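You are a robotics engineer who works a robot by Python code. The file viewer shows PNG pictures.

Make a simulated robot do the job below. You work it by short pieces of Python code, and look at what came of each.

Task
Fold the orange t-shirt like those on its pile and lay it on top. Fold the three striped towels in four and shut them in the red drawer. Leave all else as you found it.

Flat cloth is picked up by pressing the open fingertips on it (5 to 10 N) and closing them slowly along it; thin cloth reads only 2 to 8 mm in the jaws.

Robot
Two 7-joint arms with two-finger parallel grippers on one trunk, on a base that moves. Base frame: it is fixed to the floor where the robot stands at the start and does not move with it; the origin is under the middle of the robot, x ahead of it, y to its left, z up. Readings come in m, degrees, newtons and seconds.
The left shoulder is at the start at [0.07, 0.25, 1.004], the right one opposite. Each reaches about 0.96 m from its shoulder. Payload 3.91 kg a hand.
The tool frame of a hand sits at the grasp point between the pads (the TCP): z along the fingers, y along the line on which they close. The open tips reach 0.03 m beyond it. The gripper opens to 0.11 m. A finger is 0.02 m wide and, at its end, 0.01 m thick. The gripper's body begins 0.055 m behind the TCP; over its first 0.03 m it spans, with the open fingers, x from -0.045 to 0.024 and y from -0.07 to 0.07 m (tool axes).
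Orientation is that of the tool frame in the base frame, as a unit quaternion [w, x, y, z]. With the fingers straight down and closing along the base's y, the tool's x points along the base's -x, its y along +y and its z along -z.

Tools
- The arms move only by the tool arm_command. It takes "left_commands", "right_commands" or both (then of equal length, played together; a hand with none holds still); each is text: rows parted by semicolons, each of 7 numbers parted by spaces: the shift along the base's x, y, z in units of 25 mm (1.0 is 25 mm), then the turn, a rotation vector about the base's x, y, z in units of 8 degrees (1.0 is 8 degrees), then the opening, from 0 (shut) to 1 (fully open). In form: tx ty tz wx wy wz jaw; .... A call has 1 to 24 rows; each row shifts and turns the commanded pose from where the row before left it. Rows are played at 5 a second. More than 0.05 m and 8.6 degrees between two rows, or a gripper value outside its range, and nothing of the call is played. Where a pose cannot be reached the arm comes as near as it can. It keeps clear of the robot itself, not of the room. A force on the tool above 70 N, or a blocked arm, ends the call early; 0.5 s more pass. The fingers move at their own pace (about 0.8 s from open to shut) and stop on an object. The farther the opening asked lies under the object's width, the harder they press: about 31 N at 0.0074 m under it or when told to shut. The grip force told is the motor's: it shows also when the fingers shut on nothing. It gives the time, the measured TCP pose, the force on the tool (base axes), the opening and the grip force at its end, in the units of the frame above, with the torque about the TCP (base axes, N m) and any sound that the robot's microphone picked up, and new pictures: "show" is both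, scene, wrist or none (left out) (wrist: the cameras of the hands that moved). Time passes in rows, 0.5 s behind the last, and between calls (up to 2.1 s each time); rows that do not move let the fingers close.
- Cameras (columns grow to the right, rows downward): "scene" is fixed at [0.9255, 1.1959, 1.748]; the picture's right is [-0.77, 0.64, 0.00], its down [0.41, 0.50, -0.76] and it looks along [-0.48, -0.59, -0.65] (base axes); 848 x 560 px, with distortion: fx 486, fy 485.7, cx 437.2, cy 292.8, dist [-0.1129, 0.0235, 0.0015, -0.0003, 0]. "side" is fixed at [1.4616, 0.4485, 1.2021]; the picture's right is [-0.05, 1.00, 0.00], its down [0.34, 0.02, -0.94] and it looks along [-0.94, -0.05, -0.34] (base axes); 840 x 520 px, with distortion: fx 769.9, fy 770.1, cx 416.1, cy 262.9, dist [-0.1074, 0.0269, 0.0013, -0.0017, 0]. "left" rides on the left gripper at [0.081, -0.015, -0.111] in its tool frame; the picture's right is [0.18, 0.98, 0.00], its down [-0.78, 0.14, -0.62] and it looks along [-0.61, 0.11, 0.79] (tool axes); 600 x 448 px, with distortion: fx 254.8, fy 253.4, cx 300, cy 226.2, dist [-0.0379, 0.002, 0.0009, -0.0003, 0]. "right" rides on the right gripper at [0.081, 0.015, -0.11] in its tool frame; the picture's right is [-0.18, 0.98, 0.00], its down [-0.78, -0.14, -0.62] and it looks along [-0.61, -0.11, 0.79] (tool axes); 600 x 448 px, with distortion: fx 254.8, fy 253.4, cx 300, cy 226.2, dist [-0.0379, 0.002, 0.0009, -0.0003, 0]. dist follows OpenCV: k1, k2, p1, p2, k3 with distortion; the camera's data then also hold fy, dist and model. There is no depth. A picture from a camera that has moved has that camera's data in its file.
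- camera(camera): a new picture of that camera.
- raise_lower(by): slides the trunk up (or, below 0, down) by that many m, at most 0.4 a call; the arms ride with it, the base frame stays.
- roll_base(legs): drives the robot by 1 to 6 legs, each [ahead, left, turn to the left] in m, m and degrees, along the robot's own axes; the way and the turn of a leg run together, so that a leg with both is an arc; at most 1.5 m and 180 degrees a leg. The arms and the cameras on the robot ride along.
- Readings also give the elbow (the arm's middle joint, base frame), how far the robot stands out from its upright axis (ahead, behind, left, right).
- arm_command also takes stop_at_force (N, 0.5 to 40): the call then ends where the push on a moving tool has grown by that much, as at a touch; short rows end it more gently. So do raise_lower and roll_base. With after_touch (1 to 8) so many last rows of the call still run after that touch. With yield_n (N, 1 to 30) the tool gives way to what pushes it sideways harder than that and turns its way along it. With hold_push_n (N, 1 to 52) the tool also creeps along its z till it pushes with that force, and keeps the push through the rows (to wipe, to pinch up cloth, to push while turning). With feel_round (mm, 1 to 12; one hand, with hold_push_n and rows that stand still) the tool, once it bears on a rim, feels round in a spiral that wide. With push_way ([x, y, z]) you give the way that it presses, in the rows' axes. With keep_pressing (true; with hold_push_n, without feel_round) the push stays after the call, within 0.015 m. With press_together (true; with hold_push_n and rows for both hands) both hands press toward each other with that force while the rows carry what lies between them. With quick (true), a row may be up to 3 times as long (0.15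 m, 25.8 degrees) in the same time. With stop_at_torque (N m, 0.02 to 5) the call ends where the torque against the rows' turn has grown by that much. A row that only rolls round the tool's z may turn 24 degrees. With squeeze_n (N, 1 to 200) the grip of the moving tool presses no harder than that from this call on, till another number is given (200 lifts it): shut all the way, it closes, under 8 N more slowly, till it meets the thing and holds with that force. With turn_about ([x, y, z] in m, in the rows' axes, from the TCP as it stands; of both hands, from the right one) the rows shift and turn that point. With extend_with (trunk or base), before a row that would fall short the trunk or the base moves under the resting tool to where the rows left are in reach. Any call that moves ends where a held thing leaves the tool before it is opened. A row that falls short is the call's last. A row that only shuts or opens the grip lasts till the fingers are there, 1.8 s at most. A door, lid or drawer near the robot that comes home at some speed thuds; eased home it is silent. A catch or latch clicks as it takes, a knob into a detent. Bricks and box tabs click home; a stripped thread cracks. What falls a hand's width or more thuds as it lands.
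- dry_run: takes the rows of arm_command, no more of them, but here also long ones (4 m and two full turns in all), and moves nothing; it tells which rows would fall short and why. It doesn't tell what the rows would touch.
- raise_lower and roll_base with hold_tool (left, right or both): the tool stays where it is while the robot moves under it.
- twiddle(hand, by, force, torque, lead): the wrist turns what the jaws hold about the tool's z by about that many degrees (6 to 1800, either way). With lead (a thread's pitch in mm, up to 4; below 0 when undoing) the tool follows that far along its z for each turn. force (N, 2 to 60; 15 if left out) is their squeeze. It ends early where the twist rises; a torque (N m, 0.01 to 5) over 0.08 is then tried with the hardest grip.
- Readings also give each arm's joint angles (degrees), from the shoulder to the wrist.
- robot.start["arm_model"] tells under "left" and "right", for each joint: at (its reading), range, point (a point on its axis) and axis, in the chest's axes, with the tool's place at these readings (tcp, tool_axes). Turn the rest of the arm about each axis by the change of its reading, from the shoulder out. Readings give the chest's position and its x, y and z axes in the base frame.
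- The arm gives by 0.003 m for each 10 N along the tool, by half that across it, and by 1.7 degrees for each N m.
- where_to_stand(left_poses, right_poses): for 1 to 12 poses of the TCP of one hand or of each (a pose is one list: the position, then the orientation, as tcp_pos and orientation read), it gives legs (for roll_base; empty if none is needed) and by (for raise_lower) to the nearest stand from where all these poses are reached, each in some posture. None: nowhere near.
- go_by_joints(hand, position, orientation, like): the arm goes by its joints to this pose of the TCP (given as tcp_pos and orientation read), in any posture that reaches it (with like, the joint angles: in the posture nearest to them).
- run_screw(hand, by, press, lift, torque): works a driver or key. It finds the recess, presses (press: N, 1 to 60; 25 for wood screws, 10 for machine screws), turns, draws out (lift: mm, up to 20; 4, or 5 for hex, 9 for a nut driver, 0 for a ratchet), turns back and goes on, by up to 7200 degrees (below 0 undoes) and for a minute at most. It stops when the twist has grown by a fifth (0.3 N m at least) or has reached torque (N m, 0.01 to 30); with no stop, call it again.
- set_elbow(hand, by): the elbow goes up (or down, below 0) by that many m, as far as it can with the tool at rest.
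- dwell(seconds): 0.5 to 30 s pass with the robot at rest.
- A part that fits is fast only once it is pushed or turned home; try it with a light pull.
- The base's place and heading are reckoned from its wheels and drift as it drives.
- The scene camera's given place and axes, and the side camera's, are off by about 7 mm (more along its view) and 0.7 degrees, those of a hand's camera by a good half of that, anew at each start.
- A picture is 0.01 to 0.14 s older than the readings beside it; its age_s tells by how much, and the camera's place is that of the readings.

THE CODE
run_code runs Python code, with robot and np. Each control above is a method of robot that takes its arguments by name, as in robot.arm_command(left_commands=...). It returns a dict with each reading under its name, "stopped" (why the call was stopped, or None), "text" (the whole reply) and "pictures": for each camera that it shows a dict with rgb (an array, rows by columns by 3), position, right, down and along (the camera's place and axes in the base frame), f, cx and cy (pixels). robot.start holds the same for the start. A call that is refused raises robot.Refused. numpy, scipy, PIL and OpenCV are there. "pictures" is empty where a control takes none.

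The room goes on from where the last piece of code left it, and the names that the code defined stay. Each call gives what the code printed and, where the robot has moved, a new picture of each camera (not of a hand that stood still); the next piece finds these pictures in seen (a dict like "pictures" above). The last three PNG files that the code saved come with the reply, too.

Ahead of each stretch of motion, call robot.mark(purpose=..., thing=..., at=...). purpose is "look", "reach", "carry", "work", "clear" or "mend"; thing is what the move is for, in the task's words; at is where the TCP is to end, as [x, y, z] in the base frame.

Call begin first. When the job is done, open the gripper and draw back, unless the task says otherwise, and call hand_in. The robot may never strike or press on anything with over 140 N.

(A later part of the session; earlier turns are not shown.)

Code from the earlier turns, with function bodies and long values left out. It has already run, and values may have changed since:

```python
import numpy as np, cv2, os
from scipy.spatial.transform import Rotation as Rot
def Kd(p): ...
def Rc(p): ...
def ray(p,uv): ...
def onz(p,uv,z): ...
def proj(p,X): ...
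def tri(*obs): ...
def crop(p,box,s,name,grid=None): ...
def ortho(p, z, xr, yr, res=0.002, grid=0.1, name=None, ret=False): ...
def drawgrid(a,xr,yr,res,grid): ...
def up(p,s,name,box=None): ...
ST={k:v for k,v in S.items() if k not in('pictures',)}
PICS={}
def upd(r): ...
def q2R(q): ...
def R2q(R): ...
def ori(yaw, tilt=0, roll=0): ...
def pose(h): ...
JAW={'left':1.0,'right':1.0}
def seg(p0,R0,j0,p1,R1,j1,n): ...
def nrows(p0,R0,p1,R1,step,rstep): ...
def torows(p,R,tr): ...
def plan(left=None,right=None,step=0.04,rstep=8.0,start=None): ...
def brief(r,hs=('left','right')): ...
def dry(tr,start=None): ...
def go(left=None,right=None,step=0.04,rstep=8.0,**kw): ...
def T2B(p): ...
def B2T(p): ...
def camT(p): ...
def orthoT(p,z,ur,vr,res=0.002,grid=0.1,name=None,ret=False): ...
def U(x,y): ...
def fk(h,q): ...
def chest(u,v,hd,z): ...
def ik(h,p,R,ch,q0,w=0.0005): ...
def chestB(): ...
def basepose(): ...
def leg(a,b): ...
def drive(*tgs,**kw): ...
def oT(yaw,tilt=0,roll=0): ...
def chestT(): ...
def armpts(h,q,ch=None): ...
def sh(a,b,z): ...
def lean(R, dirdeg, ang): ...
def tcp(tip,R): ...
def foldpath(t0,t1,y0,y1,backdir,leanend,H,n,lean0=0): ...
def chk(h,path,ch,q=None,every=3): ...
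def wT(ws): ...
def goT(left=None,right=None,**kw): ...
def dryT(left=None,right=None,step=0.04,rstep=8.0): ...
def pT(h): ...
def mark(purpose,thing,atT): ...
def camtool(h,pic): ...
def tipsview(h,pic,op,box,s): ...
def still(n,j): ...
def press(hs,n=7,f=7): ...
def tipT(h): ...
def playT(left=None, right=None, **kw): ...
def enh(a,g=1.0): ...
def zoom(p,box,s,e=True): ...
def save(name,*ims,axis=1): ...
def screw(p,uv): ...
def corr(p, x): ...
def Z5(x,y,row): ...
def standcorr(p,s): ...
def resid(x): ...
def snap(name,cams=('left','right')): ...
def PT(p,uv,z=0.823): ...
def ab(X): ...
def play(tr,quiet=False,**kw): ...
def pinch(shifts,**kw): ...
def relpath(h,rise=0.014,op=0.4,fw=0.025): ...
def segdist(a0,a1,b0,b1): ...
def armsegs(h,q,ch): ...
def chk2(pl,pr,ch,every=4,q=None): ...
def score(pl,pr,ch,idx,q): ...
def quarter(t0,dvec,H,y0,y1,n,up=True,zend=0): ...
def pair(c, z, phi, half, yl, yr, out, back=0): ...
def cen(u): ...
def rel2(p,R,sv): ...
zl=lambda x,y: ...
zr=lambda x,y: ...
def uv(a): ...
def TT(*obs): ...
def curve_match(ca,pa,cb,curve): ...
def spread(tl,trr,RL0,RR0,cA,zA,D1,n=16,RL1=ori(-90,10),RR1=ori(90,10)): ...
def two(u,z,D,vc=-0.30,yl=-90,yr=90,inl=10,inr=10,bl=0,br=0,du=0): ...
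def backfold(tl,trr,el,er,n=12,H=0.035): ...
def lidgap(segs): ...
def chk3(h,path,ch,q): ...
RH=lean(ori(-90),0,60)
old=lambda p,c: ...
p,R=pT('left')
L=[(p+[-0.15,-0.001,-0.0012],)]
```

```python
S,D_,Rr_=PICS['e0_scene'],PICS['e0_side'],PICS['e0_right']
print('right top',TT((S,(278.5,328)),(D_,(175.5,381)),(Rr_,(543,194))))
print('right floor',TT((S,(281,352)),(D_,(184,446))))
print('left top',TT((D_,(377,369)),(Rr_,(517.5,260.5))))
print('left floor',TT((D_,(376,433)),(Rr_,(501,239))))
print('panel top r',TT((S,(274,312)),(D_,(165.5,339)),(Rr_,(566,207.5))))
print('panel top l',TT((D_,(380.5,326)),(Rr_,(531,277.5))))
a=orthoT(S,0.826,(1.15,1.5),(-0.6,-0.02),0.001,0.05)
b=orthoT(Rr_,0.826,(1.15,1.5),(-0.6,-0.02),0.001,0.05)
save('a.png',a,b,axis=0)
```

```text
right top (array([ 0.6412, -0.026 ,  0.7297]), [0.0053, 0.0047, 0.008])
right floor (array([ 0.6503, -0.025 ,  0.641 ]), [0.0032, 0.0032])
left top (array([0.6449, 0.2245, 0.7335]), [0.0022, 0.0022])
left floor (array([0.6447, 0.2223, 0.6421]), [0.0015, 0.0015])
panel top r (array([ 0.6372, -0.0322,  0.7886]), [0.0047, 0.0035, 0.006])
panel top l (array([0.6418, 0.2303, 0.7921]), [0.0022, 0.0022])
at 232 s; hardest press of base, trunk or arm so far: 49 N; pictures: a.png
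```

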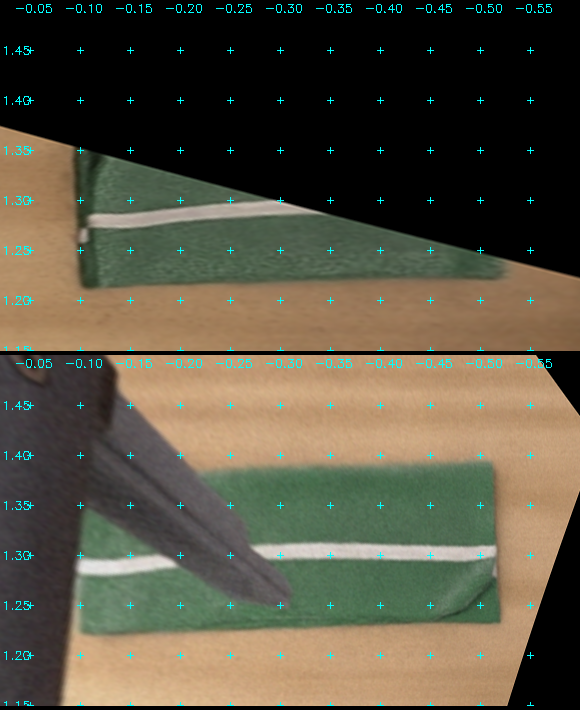

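```python
def best(P,n=8):
    out=[]
    for k,p in PICS.items():
        if not isinstance(p,dict) or 'position' not in p: continue
        X=T2B(np.array(P)); d=X-np.array(p['position'])
        if d@np.array(p['along'])<=0.05: continue
        q=proj(p,X[None])[0]; H,W=p['rgb'].shape[:2]
        if 30<q[0]<W-30 and 20<q[1]<(250 if H==448 else H-20): out.append((round(float(np.linalg.norm(d)),2),k,q.round(),B2T(p['position']).round(2)))
    return sorted(out,key=lambda x:x[0])[:n]
for o in best([1.18,-1.08,0.84],12): print(o)
print()
for o in best([1.57,-0.74,0.84],12): print(o)
```

```text
(0.35, 'c8_right', array([148., 216.]), array([ 1.04, -0.87,  1.09]))
(0.42, 'c5_right', array([225., 213.]), array([ 1.3 , -0.85,  1.17]))
(0.54, 'c4_left', array([106., 249.]), array([ 1.35, -0.6 ,  1.  ]))
(0.56, 'c2_right', array([383., 217.]), array([ 1.06, -0.83,  1.32]))
(0.69, 'c2_left', array([327., 232.]), array([ 1.02, -0.59,  1.29]))
(0.79, 'h3_right', array([ 68., 177.]), array([ 0.97, -0.51,  1.34]))
(0.83, 'c1_right', array([ 38., 198.]), array([ 1.33, -0.44,  1.35]))
(1.12, 'g1_left', array([256., 198.]), array([1.17, 0.01, 1.08]))
(1.15, 'g3_left', array([260., 172.]), array([1.17, 0.01, 1.19]))
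(1.15, 'g3b_left', array([260., 172.]), array([1.17, 0.01, 1.19]))
(1.15, 's0_left', array([260., 172.]), array([1.17, 0.01, 1.19]))
(1.15, 's1_left', array([260., 172.]), array([1.17, 0.01, 1.19]))

(0.48, 'c5_left', array([394., 249.]), array([ 1.27, -0.55,  1.17]))
(0.64, 'g5_left', array([345.,  27.]), array([ 1.09, -0.34,  0.98]))
(0.64, 'g6_left', array([346.,  27.]), array([ 1.09, -0.34,  0.98]))
(0.72, 'g4_left', array([345.,  29.]), array([ 1.03, -0.3 ,  0.99]))
(0.73, 'c2_left', array([562., 155.]), array([ 1.02, -0.59,  1.29]))
(0.76, 'c1_left', array([217., 226.]), array([ 1.1 , -0.38,  1.32]))
(0.88, 'g1_left', array([378., 197.]), array([1.17, 0.01, 1.08]))
(0.92, 'g3_left', array([381., 162.]), array([1.17, 0.01, 1.19]))
(0.92, 'g3b_left', array([381., 162.]), array([1.17, 0.01, 1.19]))
(0.92, 's0_left', array([381., 162.]), array([1.17, 0.01, 1.19]))
(0.92, 's1_left', array([381., 162.]), array([1.17, 0.01, 1.19]))
(0.92, 's2_left', array([381., 162.]), array([1.17, 0.01, 1.19]))
at 232 s; hardest press of base, trunk or arm so far: 49 N; pictures: none, as the robot has not moved
```

```python
ims=[orthoT(PICS[k],0.835,(1.0,1.38),(-1.27,-0.88),0.0008,0.05) for k in('c8_right','c5_right','c2_right')]
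save('a.png',*ims)
ims=[orthoT(PICS[k],0.835,(1.38,1.74),(-0.95,-0.53),0.0008,0.05) for k in('c5_left','c1_left','c2_left')]
save('b.png',*ims)
save('c.png',zoom(PICS['c8_right'],(60,130,260,290),3.5),zoom(PICS['c5_right'],(140,130,320,290),3.5))
```

```text
at 232 s; hardest press of base, trunk or arm so far: 49 N; pictures: a.png, b.png, c.png
```

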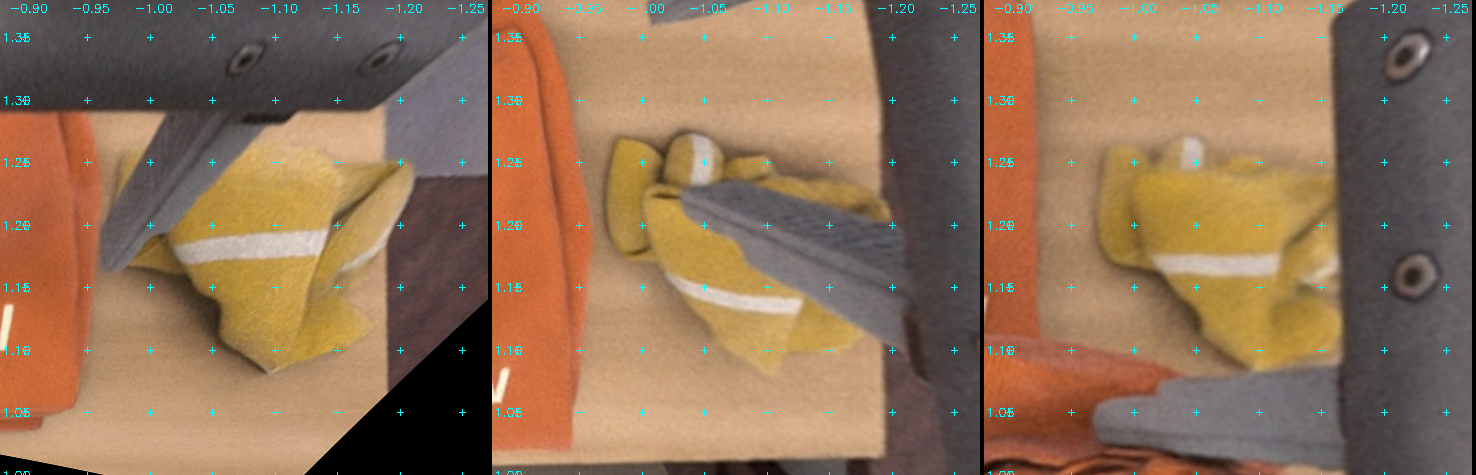

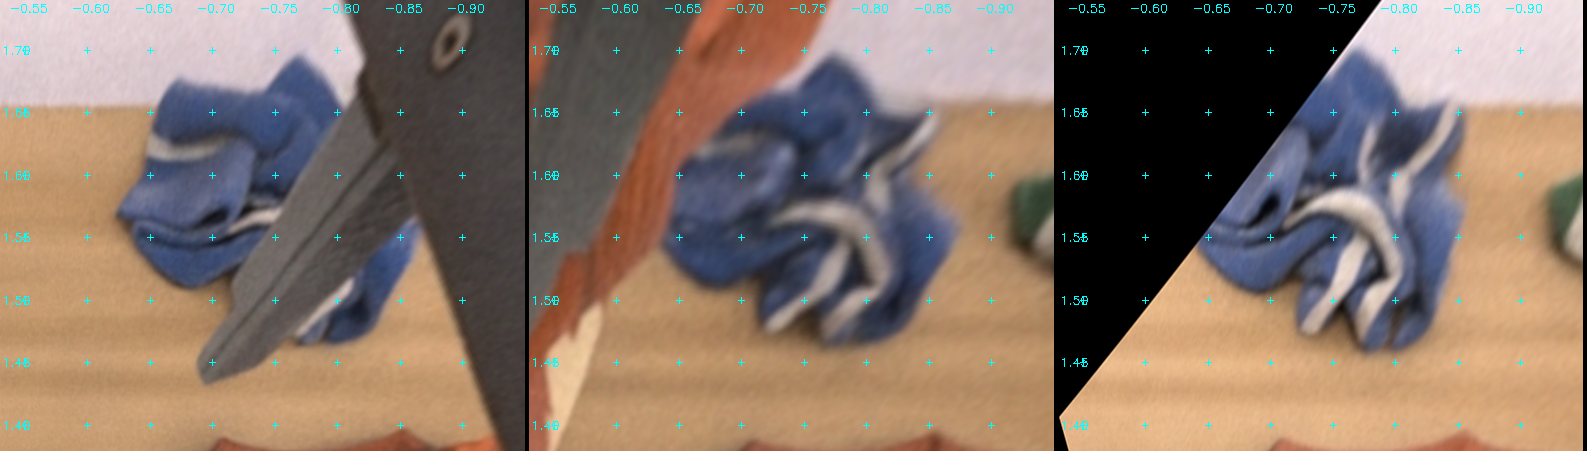

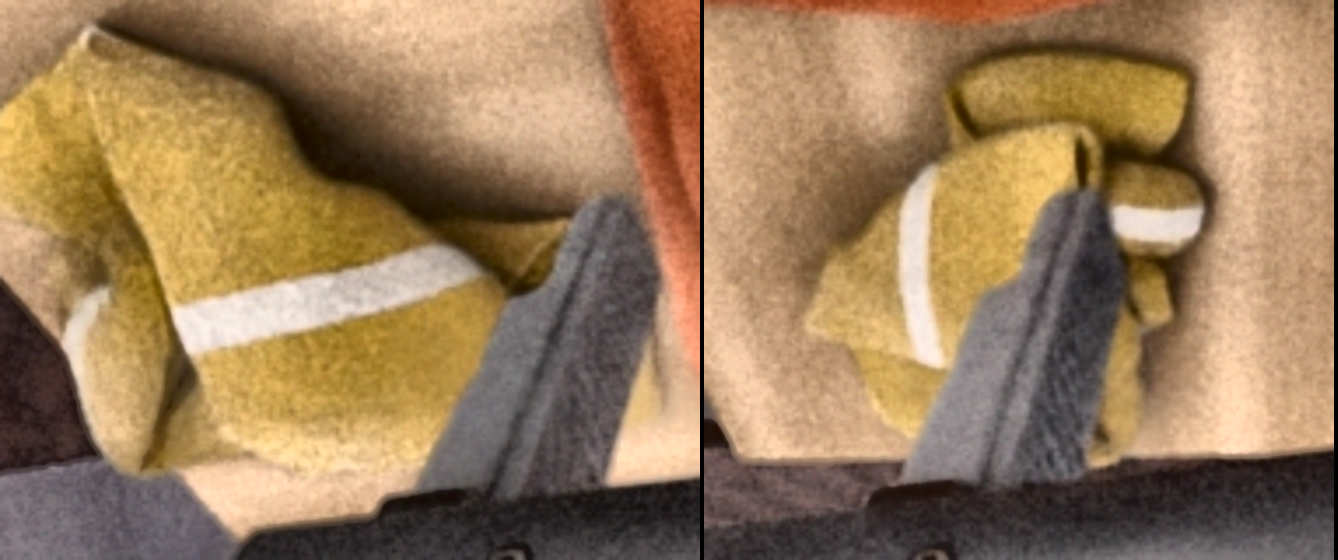

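```python
from scipy.interpolate import CubicSpline, PchipInterpolator
from scipy.spatial.transform import RotationSpline, Slerp
def smooth(h,W,step=0.036,rstep=7.0,start=None):
    # flowing path through the waypoints (posT,R,jaw), one pose per row
    p0,R0=pT(h) if start is None else start[:2]; j0=JAW[h] if start is None else start[2]
    P=np.array([p0]+[np.array(w[0],float) for w in W]); Rs=Rot.concatenate([R0]+[w[1] for w in W]); J=np.array([j0]+[w[2] for w in W])
    c=np.array([max(np.linalg.norm(P[i+1]-P[i])/step,np.degrees((Rs[i+1]*Rs[i].inv()).magnitude())/rstep,0.5) for i in range(len(W))]); t=np.r_[0,np.cumsum(c)]
    n=int(np.ceil(t[-1])); tt=np.linspace(0,t[-1],n+1)[1:]; tt[-1]=t[-1]
    Pp=PchipInterpolator(t,P)(tt); Rr=Slerp(t,Rs)(tt); Jj=np.interp(tt,t,J)
    return [(Pp[i],Rr[i],float(Jj[i])) for i in range(n)]
def hold(h,n): p,R=pT(h); return [(p,R,JAW[h])]*n
def chkL(path,ch=None,q=None,every=3,h='left'):
    ch=ch or chestT(); o='right' if h=='left' else 'left'
    q=np.array(q if q is not None else ST[h+'_joint angles']); so=armsegs(o,np.array(ST[o+'_joint angles']),ch)
    for i,w in enumerate(path):
        if i%every and i!=len(path)-1: continue
        q,e,er,el=ik(h,w[0],w[1],ch,q,0.002); sg=armsegs(h,q,ch)
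        m=min((segdist(x[0],x[1],y[0],y[1])-x[2]-y[2],x[3],y[3]) for x in sg for y in so)
        print(i,np.round(w[0],2),round(e,3),round(er),q.round(0),el.round(2),'lid',round(lidgap(sg),3),'gap',round(m[0],3),m[1:])
    return q
p0,R0=pT('left')
W=[(p0-0.045*RH.apply([0,0,1]),RH,0.33),((0.56,0.10,0.86),lean(ori(-90),0,48),0.4),((0.80,0.10,0.92),lean(ori(-80),0,10),0.5),((1.05,-0.03,0.95),ori(-45),0.6),((1.29,-0.30,0.95),ori(0),0.62)]
pa=smooth('left',W,start=(p0,RH,0.33)); print(len(pa))
q=chkL(pa)
d=dryT(left=pa); print(d['text'][:600])
W2=[((1.308,-0.31,0.855),ori(0),0),((1.308,-0.31,1.06),ori(0),0),((1.15,-0.05,1.06),ori(-45),0),((0.94,0.10,1.05),ori(-90),0),((0.93,0.10,0.86),ori(-90),0),((0.745,0.10,0.685),lean(ori(-90),0,10),0)]
pb=smooth('left',W2,start=pa[-1]); q=chkL(pb,q=q)
```

```text
30
0 [0.54 0.1  0.75] 0.0 0 [ -27.   50. -104.   77.  -85. -101.   63.] [0.6  0.24 1.1 ] lid 0.086 gap 0.39 ('upper', 'upper')
3 [0.56 0.1  0.85] 0.0 0 [ -27.   65. -108.  104.  -86.  -97.   53.] [0.64 0.31 1.18] lid 0.114 gap 0.39 ('upper', 'upper')
6 [0.62 0.1  0.89] 0.0 0 [ -21.   81. -106.  126.  -74.  -79.   48.] [0.69 0.34 1.26] lid 0.104 gap 0.39 ('upper', 'upper')
9 [0.74 0.1  0.91] 0.0 0 [-10.  96. -90. 142. -36. -53.  32.] [0.73 0.35 1.36] lid 0.12 gap 0.39 ('upper', 'upper')
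12 [0.85 0.09 0.93] 0.008 1 [  5.  96. -74. 142.  20. -47.   4.] [0.73 0.35 1.36] lid 0.135 gap 0.39 ('upper', 'upper')
15 [0.94 0.05 0.94] 0.0 0 [ 19.  81. -64. 140.  44. -69.   4.] [0.76 0.34 1.27] lid 0.2 gap 0.39 ('upper', 'upper')
18 [ 1.03 -0.02  0.95] 0.0 0 [ 31.  62. -61. 130.  55. -86.  14.] [0.84 0.3  1.17] lid 0.155 gap 0.321 ('fore', 'body')
21 [ 1.11 -0.08  0.95] 0.0 0 [ 38.  47. -60. 118.  56. -95.  25.] [0.91 0.23 1.12] lid 0.127 gap 0.251 ('body', 'fingers')
24 [ 1.18 -0.15  0.95] 0.0 0 [ 44.  32. -60. 103.  53. -99.  36.] [0.98 0.15 1.1 ] lid 0.164 gap 0.176 ('body', 'fingers')
27 [ 1.25 -0.24  0.95] 0.0 0 [ 49.  17. -60.  86.  50. -99.  46.] [1.03 0.05 1.09] lid 0.247 gap 0.123 ('fore', 'body')
29 [ 1.29 -0.3   0.95] 0.0 0 [ 53.   7. -60.  72.  47. -97.  52.] [ 1.05 -0.02  1.11] lid 0.32 gap 0.088 ('fore', 'body')
every row is in reach
every row is in reach
0 [ 1.3 -0.3  0.9] 0.0 0 [ 51.   4. -62.  64.  45. -91.  49.] [ 1.05 -0.03  1.1 ] lid 0.331 gap 0.107 ('fore', 'body')
3 [ 1.31 -0.31  0.88] 0.0 0 [ 51.   2. -62.  58.  45. -88.  47.] [ 1.05 -0.05  1.1 ] lid 0.344 gap 0.118 ('fore', 'body')
6 [ 1.31 -0.31  1.02] 0.0 0 [  59.    5.  -58.   71.   50. -103.   52.] [ 1.07 -0.03  1.14] lid 0.35 gap 0.073 ('cam', 'body')
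9 [ 1.3  -0.3   1.06] 0.0 0 [  61.    7.  -57.   76.   53. -107.   47.] [ 1.08 -0.01  1.15] lid 0.34 gap 0.081 ('body', 'body')
12 [ 1.25 -0.2   1.06] 0.0 0 [  56.   22.  -56.   95.   59. -109.   34.] [1.05 0.09 1.14] lid 0.242 gap 0.121 ('body', 'body')
15 [ 1.18 -0.08  1.06] 0.0 0 [  50.   42.  -53.  113.   65. -107.   18.] [0.97 0.21 1.15] lid 0.164 gap 0.228 ('body', 'body')
18 [ 1.09 -0.    1.06] 0.0 0 [ 43.  61. -50. 127.  71. -99.   0.] [0.88 0.3  1.2 ] lid 0.178 gap 0.315 ('body', 'body')
21 [0.99 0.07 1.06] 0.0 0 [ 36.  88. -56. 140.  74. -79. -22.] [0.75 0.35 1.32] lid 0.244 gap 0.39 ('upper', 'upper')
24 [0.94 0.1  1.04] 0.006 2 [ 36.  99. -64. 142.  73. -68. -42.] [0.71 0.35 1.38] lid 0.213 gap 0.39 ('upper', 'upper')
27 [0.93 0.1  0.93] 0.0 0 [ 26.  89. -73. 135.  53. -60. -34.] [0.74 0.35 1.32] lid 0.139 gap 0.39 ('upper', 'upper')
30 [0.92 0.1  0.83] 0.0 0 [ 19.  79. -78. 123.  38. -52. -29.] [0.76 0.34 1.25] lid 0.114 gap 0.39 ('upper', 'upper')
33 [0.85 0.1  0.75] 0.0 0 [  6.  74. -80. 116.  15. -43. -13.] [0.74 0.33 1.21] lid 0.089 gap 0.39 ('upper', 'upper')
36 [0.74 0.1  0.68] 0.0 0 [-11.  68. -78. 107. -17. -39.   9.] [0.7  0.32 1.17] lid 0.071 gap 0.39 ('upper', 'upper')
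at 232 s; hardest press of base, trunk or arm so far: 49 N; pictures: scene, side
```

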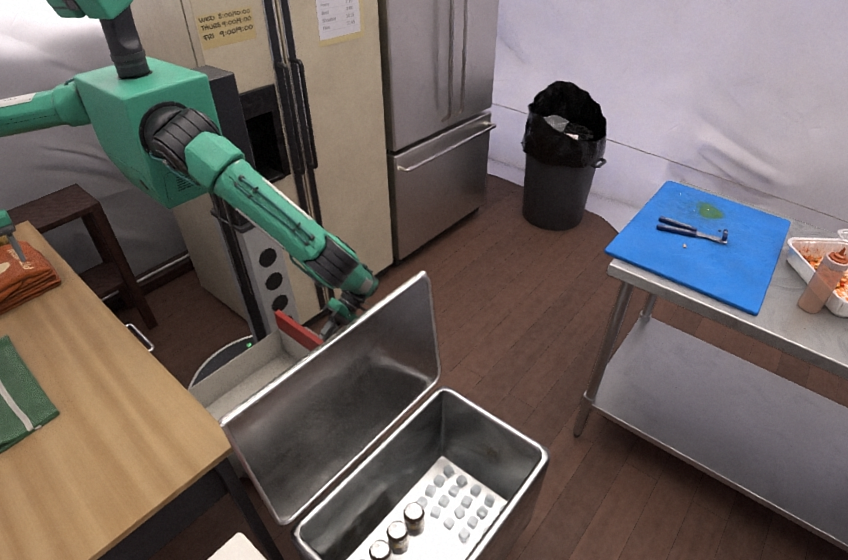

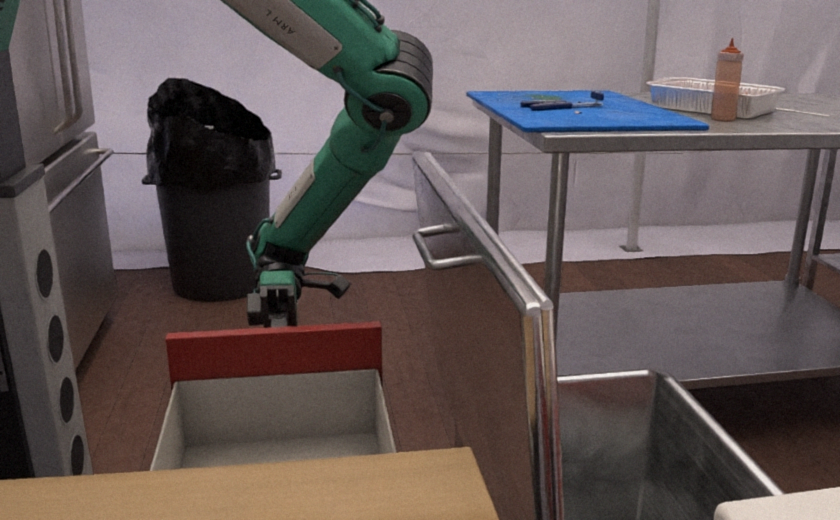

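```python
p0,R0=pT('left')
W=[(p0-0.045*RH.apply([0,0,1]),RH,0.33),((0.555,0.10,0.855),lean(ori(-90),0,48),0.4),((0.80,0.10,0.885),lean(ori(-80),0,8),0.5),((1.05,-0.03,0.925),ori(-45),0.6),((1.30,-0.305,0.93),ori(1.5),0.62)]
pa=smooth('left',W,start=(p0,RH,0.33))
pre=[(p0,RH,0.33)]*3
d=dryT(left=pa); print(d['text'][:100])
mark('clear','red drawer',pa[3][0])
r=playT(left=pre+pa[:4])
if not r['stopped']:
    mark('reach','green striped towel',pa[-1][0])
    r=playT(left=pa[4:])
snap('e1',('left','right','scene'))
a=orthoT(PICS['e1_left'],0.826,(1.15,1.45),(-0.58,-0.04),0.0006,0.05,'a.png')
```

```text
every row is in reach
every row is in reach
t 235.1 chest z 1.3392 []
  left T=[0.55   0.1027 0.8512] err=[-0.0031  0.0022 -0.0002] 0.7deg F=[-1.5, 2.0, -0.9] open=0.0439 elbowT=[0.64 0.31 1.18] q=[ -27.   65. -108.  104.  -86.  -97.   52.]
t 241.8 chest z 1.3387 []
  left T=[ 1.3004 -0.3061  0.9291] err=[ 0.0006 -0.001  -0.0009] 0.3deg F=[0.2, -0.1, -0.2] open=0.0678 elbowT=[ 1.05 -0.03  1.1 ] q=[ 52.   5. -60.  68.  45. -96.  52.]
at 242 s; hardest press of base, trunk or arm so far: 49 N; pictures: scene, left, side, a.png
```

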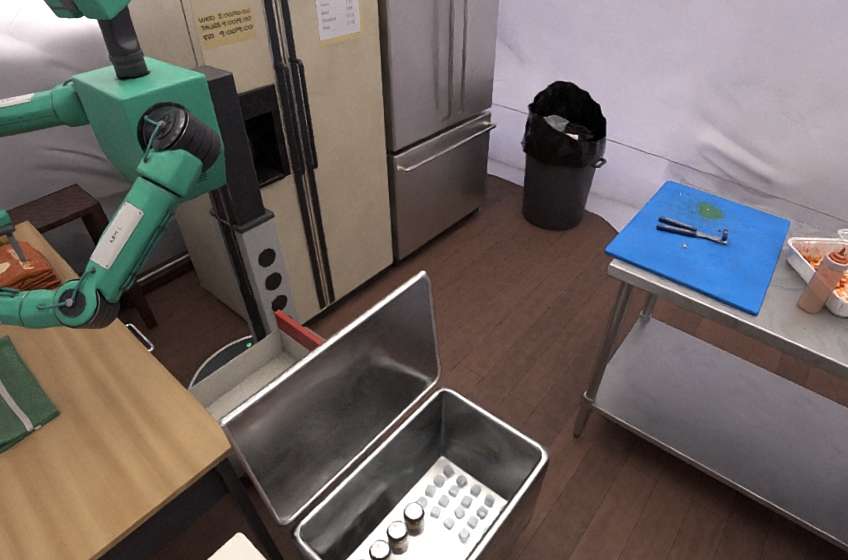

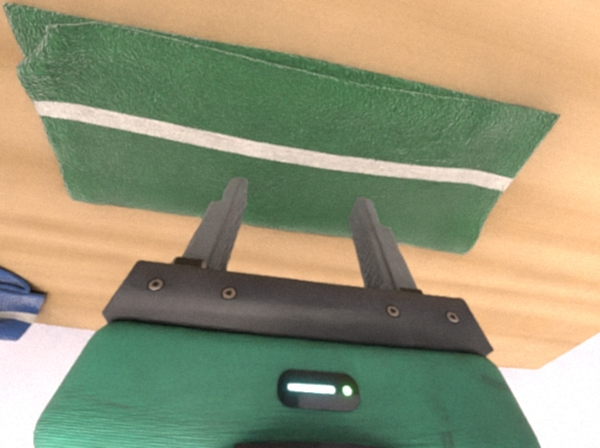

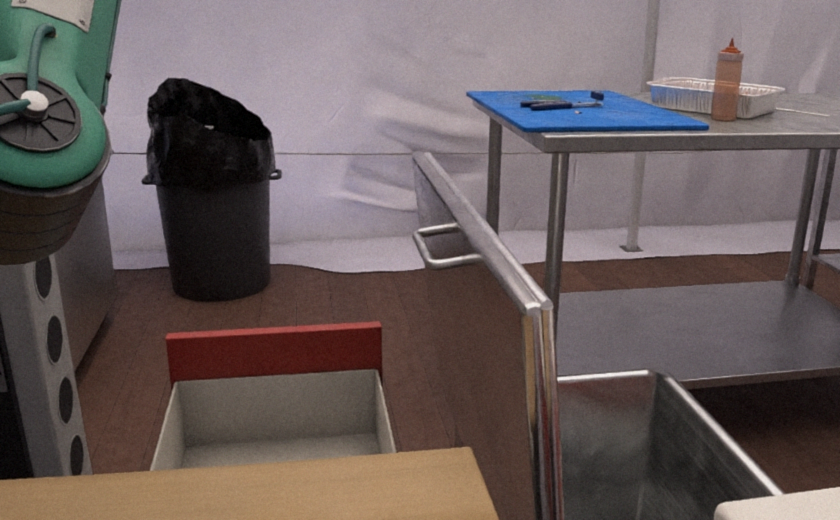

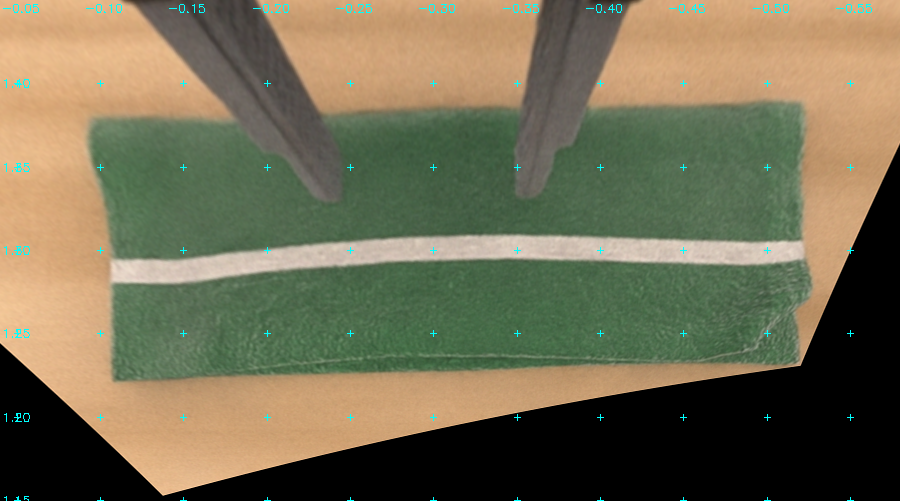

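```python
mark('reach','green striped towel',(1.305,-0.3125,0.857))
r=goT(left=[((1.305,-0.3125,0.885),ori(1.4),0.55),((1.305,-0.3125,0.862),ori(1.4),0.55)],step=0.025)
r=pinch({'left':np.array([0,0.])},n=9,pre=5,f=7)
print(r['left_opening'],r['left_gripper_force'])
snap('e2',('left','right','scene'))
save('a.png',zoom(PICS['e2_left'],(100,20,500,280),2.5))
save('b.png',zoom(PICS['e2_right'],(60,0,400,300),2.5))
```

```text
t 243.6 chest z 1.3387 []
  left T=[ 1.305  -0.3114  0.8621] err=[-0.0003  0.0011  0.0001] 0.1deg F=[0.2, -0.2, -0.3] open=0.0609 elbowT=[ 1.04 -0.05  1.09] q=[ 49.   2. -61.  59.  42. -87.  48.]
t=248.8 stopped=None
  left: p=[1.3415, -0.0546, 0.8554] F=[0.0, -0.2, 8.6] open=0.0092 grip=28.3 elbow=[1.029, 0.146, 1.0849] q=[49.1, 1.4, -60.9, 57.0, 42.2, -86.5, 47.2]
  T left [ 1.3059 -0.3118  0.8554]
0.0092 28.3
at 249 s; hardest press of base, trunk or arm so far: 49 N; pictures: scene, left, side, a.png, b.png
```

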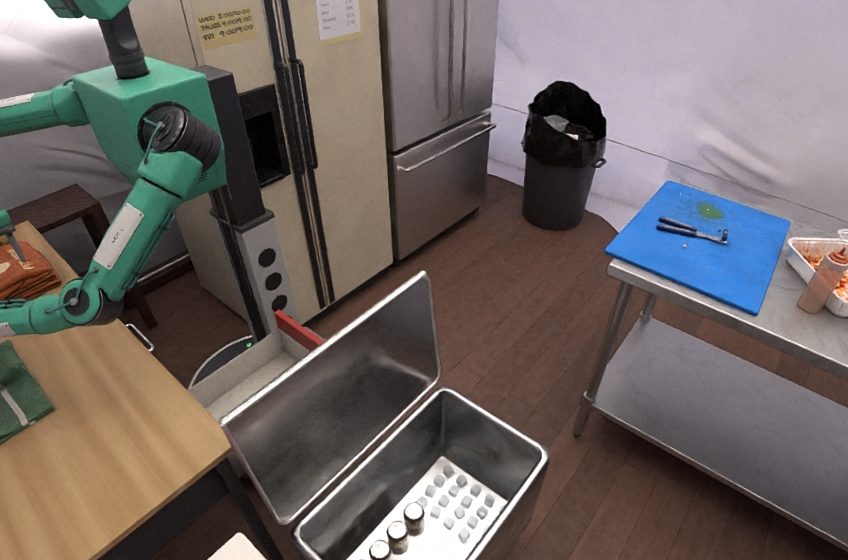

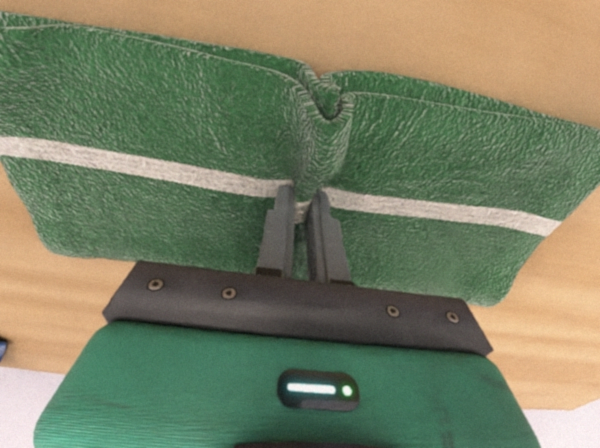

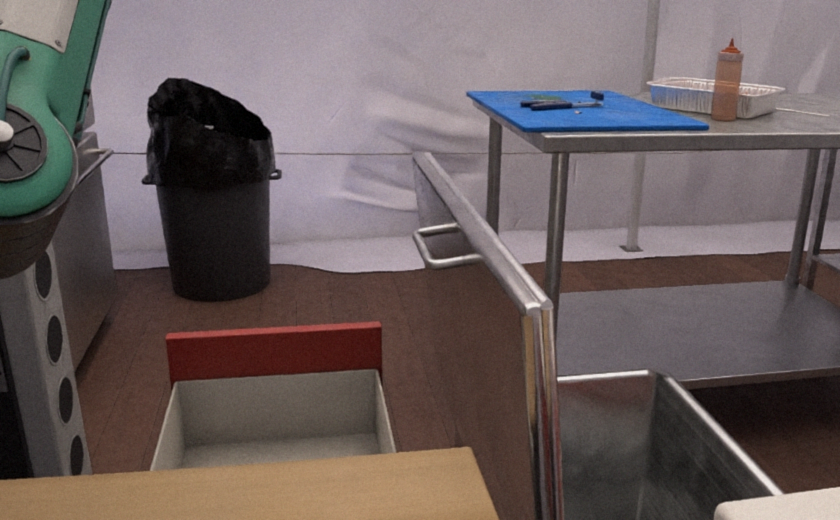

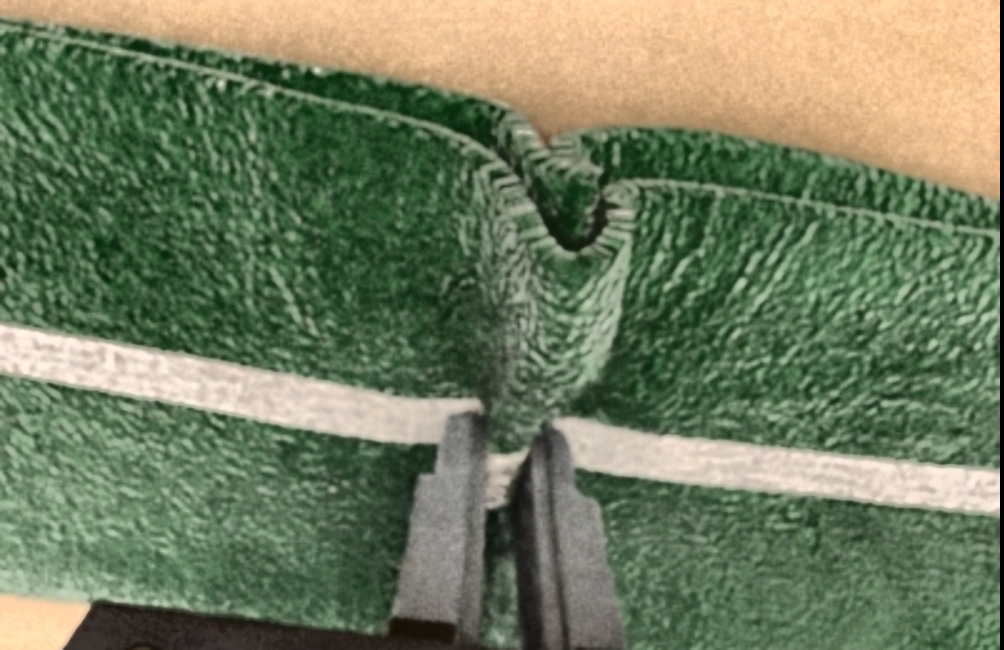

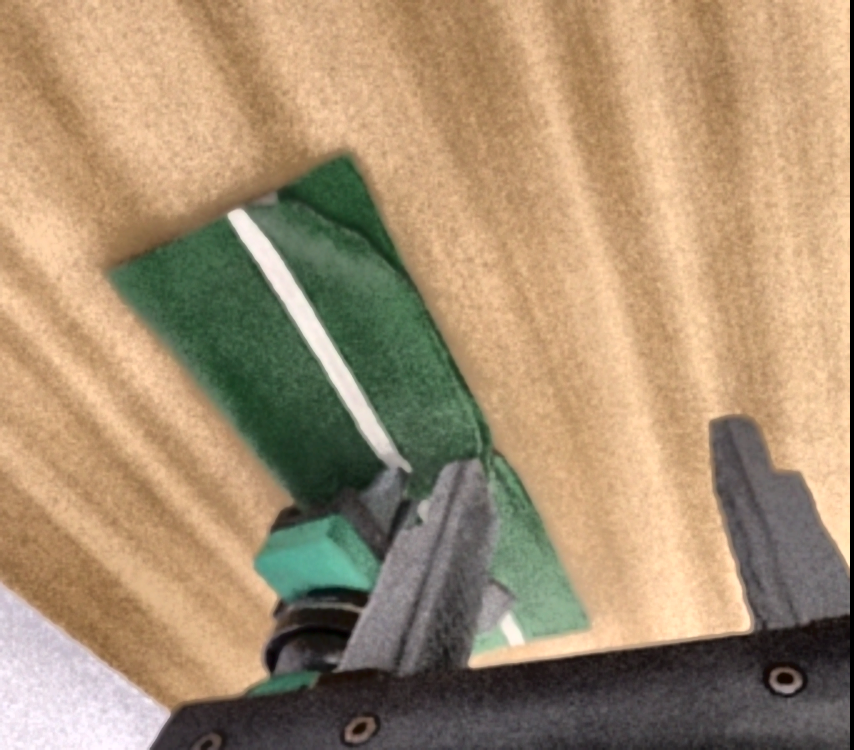

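```python
mark('work','green striped towel',(1.29,-0.28,1.065))
pa=smooth('left',[((1.306,-0.312,0.95),ori(1.4),0),((1.306,-0.312,1.04),ori(1.4),0),((1.29,-0.28,1.065),ori(-6),0)],step=0.025)
r=playT(left=pa)
snap('e3',('left','right','scene'))
save('a.png',zoom(PICS['e3_left'],(100,0,500,280),2.5))
save('b.png',zoom(PICS['e3_right'],(0,0,400,330),2.5))
```

```text
t 251.4 chest z 1.3381 []
  left T=[ 1.29   -0.2797  1.0642] err=[-0.0001  0.0003 -0.0008] 0.7deg F=[0.2, -0.7, -0.9] open=0.009 elbowT=[1.08 0.02 1.17] q=[  63.   12.  -62.   82.   60. -105.   54.]
at 252 s; hardest press of base, trunk or arm so far: 49 N; pictures: scene, left, side, a.png, b.png
```

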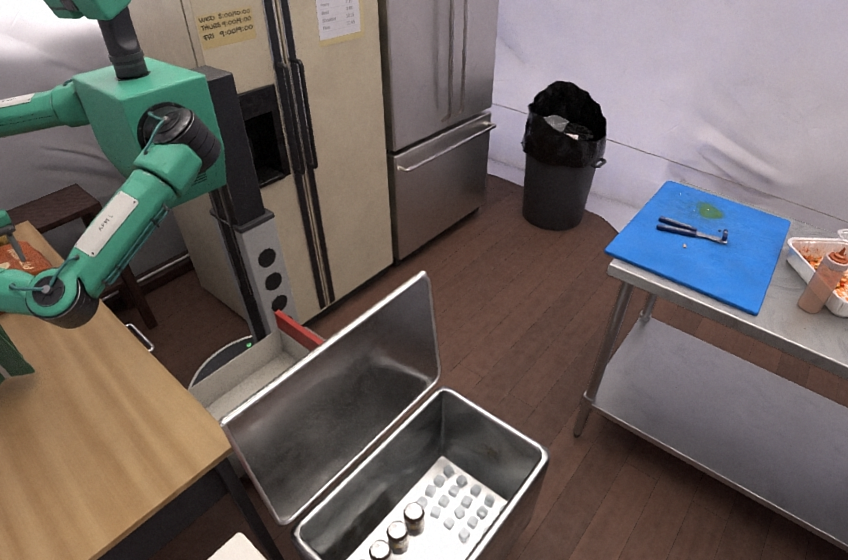

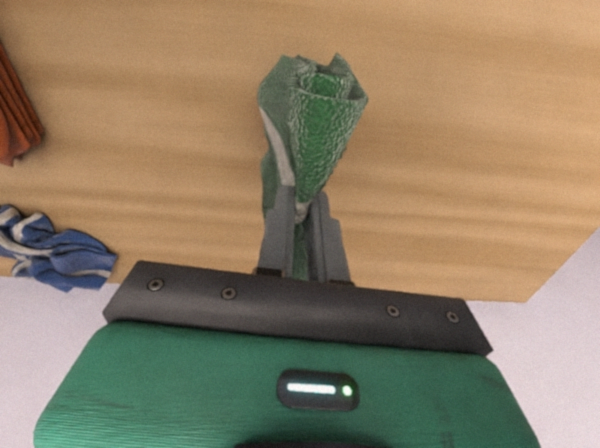

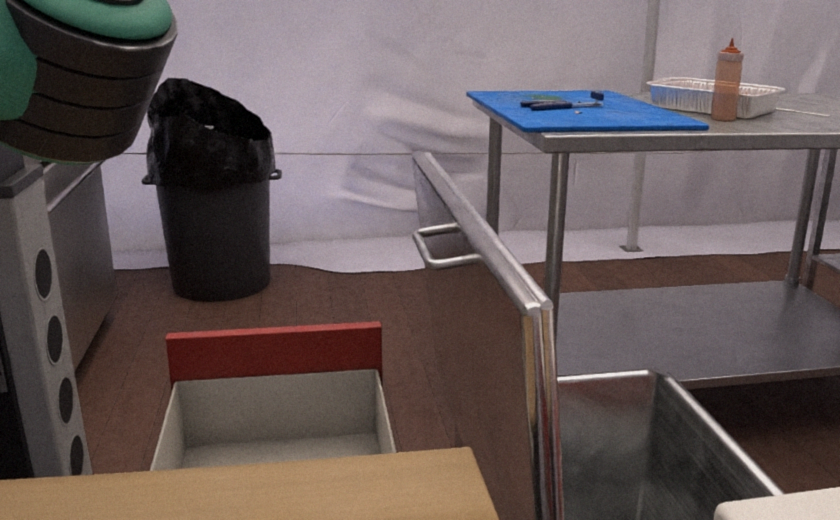

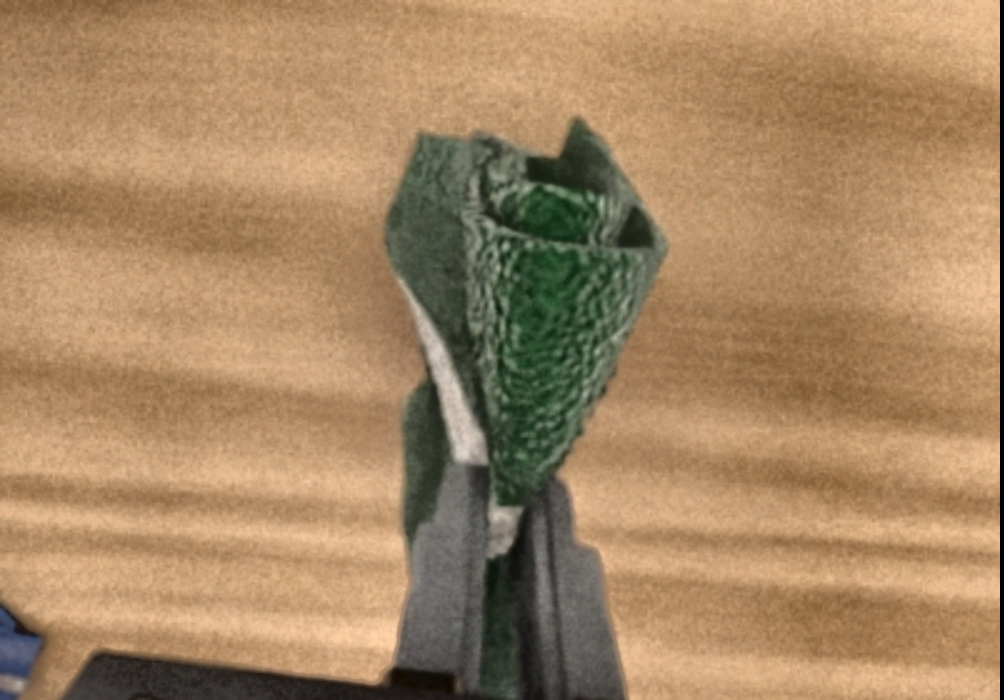

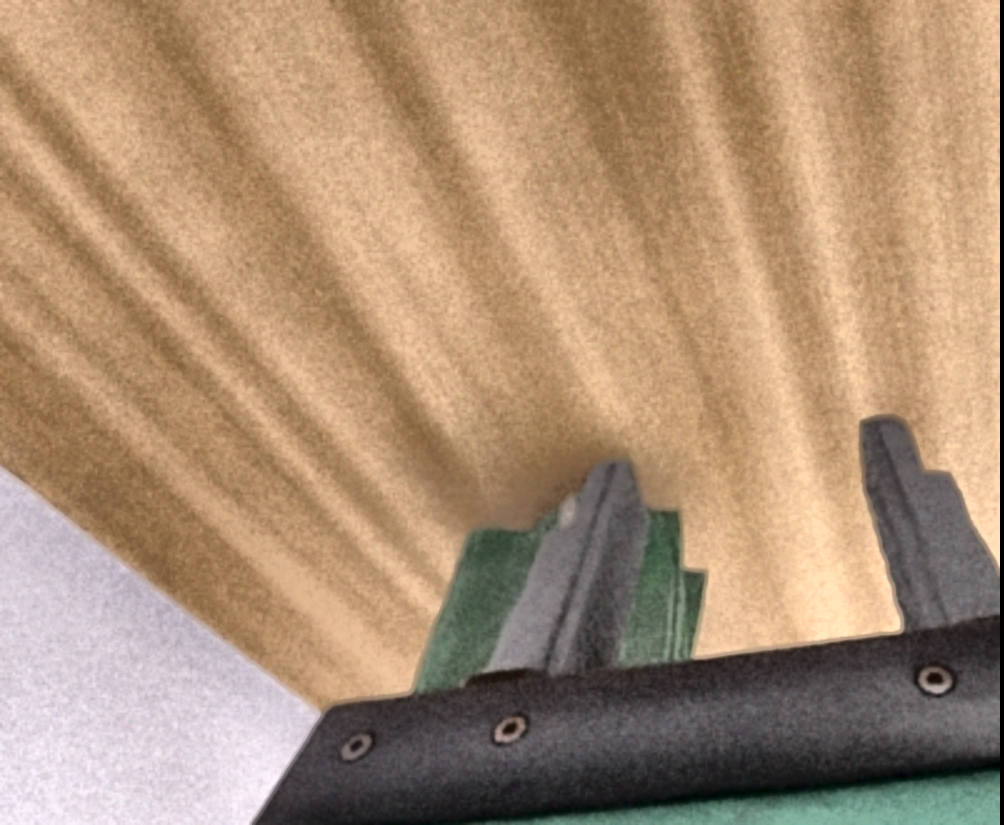

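```python
pa=smooth('left',[((1.16,-0.04,1.065),ori(-48),0),((1.0,0.09,1.055),lean(ori(-86),180,5),0),((0.935,0.099,1.02),lean(ori(-90),180,6),0),((0.925,0.099,0.895),ori(-90),0)],step=0.03,rstep=6)
d=dryT(left=pa); print(len(pa),d['text'][:300])
chkL(pa,every=4)
if 'every row' in d['text']:
    mark('carry','green striped towel',pa[-1][0])
    r=playT(left=pa)
    snap('e4',('left','right','scene','side'))
    save('a.png',zoom(PICS['e4_left'],(100,0,500,280),2.5))
    save('b.png',zoom(PICS['e4_scene'],(130,270,350,470),4))
```

```text
every row is in reach
23 every row is in reach
0 [ 1.28 -0.25  1.06] 0.0 0 [  62.   17.  -62.   86.   61. -105.   49.] [1.08 0.05 1.17] lid 0.296 gap 0.095 ('body', 'body')
4 [ 1.23 -0.14  1.06] 0.0 0 [  59.   34.  -61.  103.   67. -104.   31.] [1.03 0.16 1.17] lid 0.21 gap 0.176 ('body', 'body')
8 [ 1.16 -0.05  1.06] 0.0 0 [  54.   51.  -59.  116.   71. -101.   10.] [0.95 0.25 1.19] lid 0.185 gap 0.268 ('body', 'body')
12 [1.08 0.04 1.06] 0.0 0 [ 49.  72. -59. 127.  78. -92. -17.] [0.84 0.32 1.25] lid 0.234 gap 0.371 ('body', 'body')
16 [0.98 0.09 1.05] 0.0 0 [ 43.  91. -64. 138.  79. -79. -39.] [0.75 0.35 1.34] lid 0.224 gap 0.39 ('upper', 'upper')
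20 [0.93 0.1  0.96] 0.0 0 [ 33.  92. -75. 138.  60. -63. -37.] [0.74 0.35 1.34] lid 0.16 gap 0.39 ('upper', 'upper')
22 [0.92 0.1  0.9 ] 0.0 0 [ 28.  86. -80. 132.  47. -56. -31.] [0.76 0.35 1.3 ] lid 0.123 gap 0.39 ('upper', 'upper')
t 260.9 chest z 1.339 []
  left T=[0.9246 0.0987 0.8961] err=[-0.0003 -0.0003  0.0011] 0.4deg F=[-0.1, -0.1, -0.9] open=0.0087 elbowT=[0.75 0.35 1.3 ] q=[ 26.  86. -78. 132.  47. -57. -32.]
at 262 s; hardest press of base, trunk or arm so far: 49 N; pictures: scene, left, side, a.png, b.png
```

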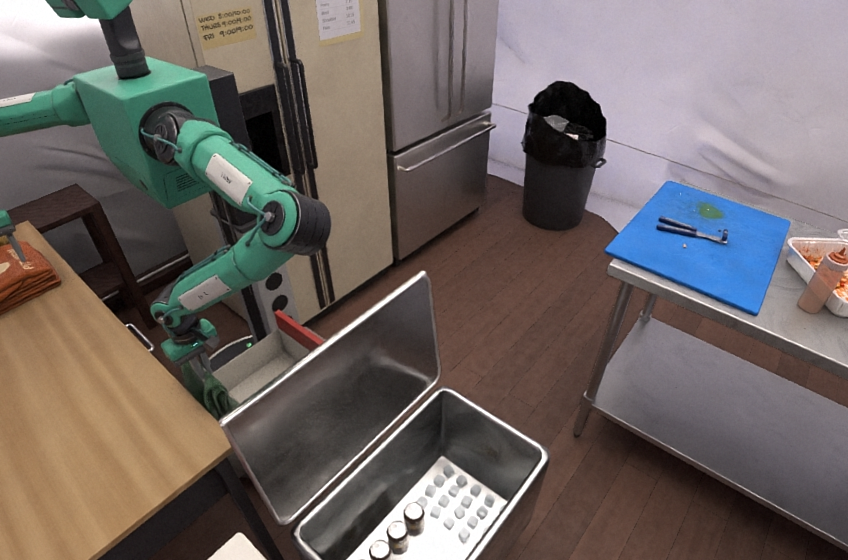

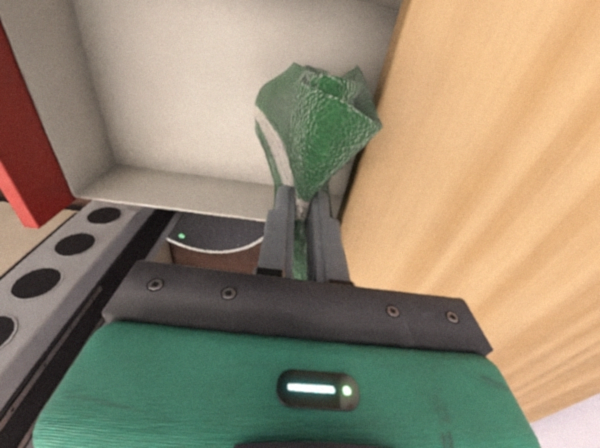

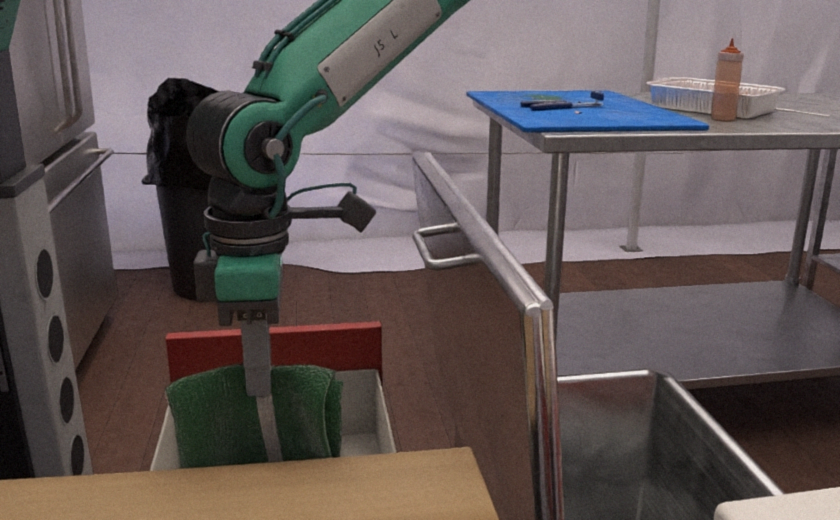

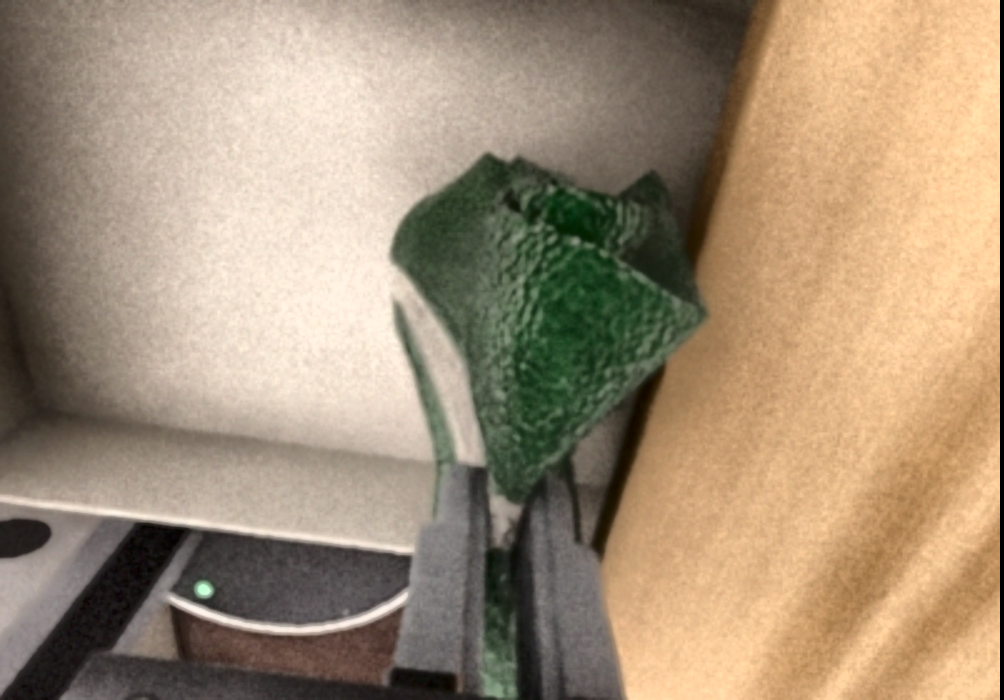

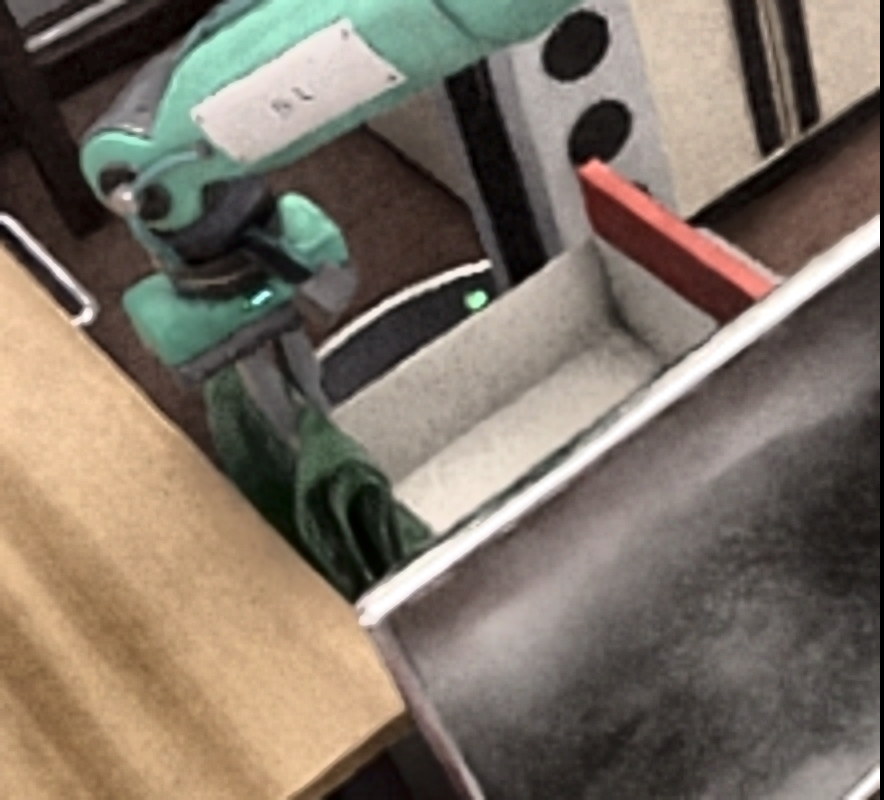

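```python
p=PICS['e4_left']; P,R=pose('left')
def ontool(uvp,x):
    d=ray(p,uvp); o=np.array(p['position'])
    d=np.array(d).ravel()[:3] if not isinstance(d,tuple) else np.array(d[1])
    ot=R.inv().apply(o-P); dt=R.inv().apply(d); t=(x-ot[0])/dt[0]; return (ot+t*dt).round(3)
for q_ in[(138,262),(103,318),(463,298),(492,352),(105,325),(60,385),(36,430),(530,400),(555,445)]:
    print(q_,ontool(q_,0.024),ontool(q_,0.02))
crop(PICS['e4_scene'],(130,290,260,420),7,'a.png',grid=10)
```

```text
(138, 262) [ 0.024 -0.051 -0.056] [ 0.02  -0.053 -0.053]
(103, 318) [ 0.024 -0.05  -0.075] [ 0.02  -0.053 -0.072]
(463, 298) [ 0.024  0.054 -0.055] [ 0.02   0.058 -0.052]
(492, 352) [ 0.024  0.053 -0.074] [ 0.02   0.058 -0.072]
(105, 325) [ 0.024 -0.049 -0.076] [ 0.02  -0.051 -0.074]
(60, 385) [ 0.024 -0.05  -0.089] [ 0.02  -0.052 -0.088]
(36, 430) [ 0.024 -0.049 -0.097] [ 0.02  -0.052 -0.096]
(530, 400) [ 0.024  0.057 -0.086] [ 0.02   0.061 -0.085]
(555, 445) [ 0.024  0.056 -0.095] [ 0.02   0.061 -0.095]
at 262 s; hardest press of base, trunk or arm so far: 49 N; pictures: a.png
```

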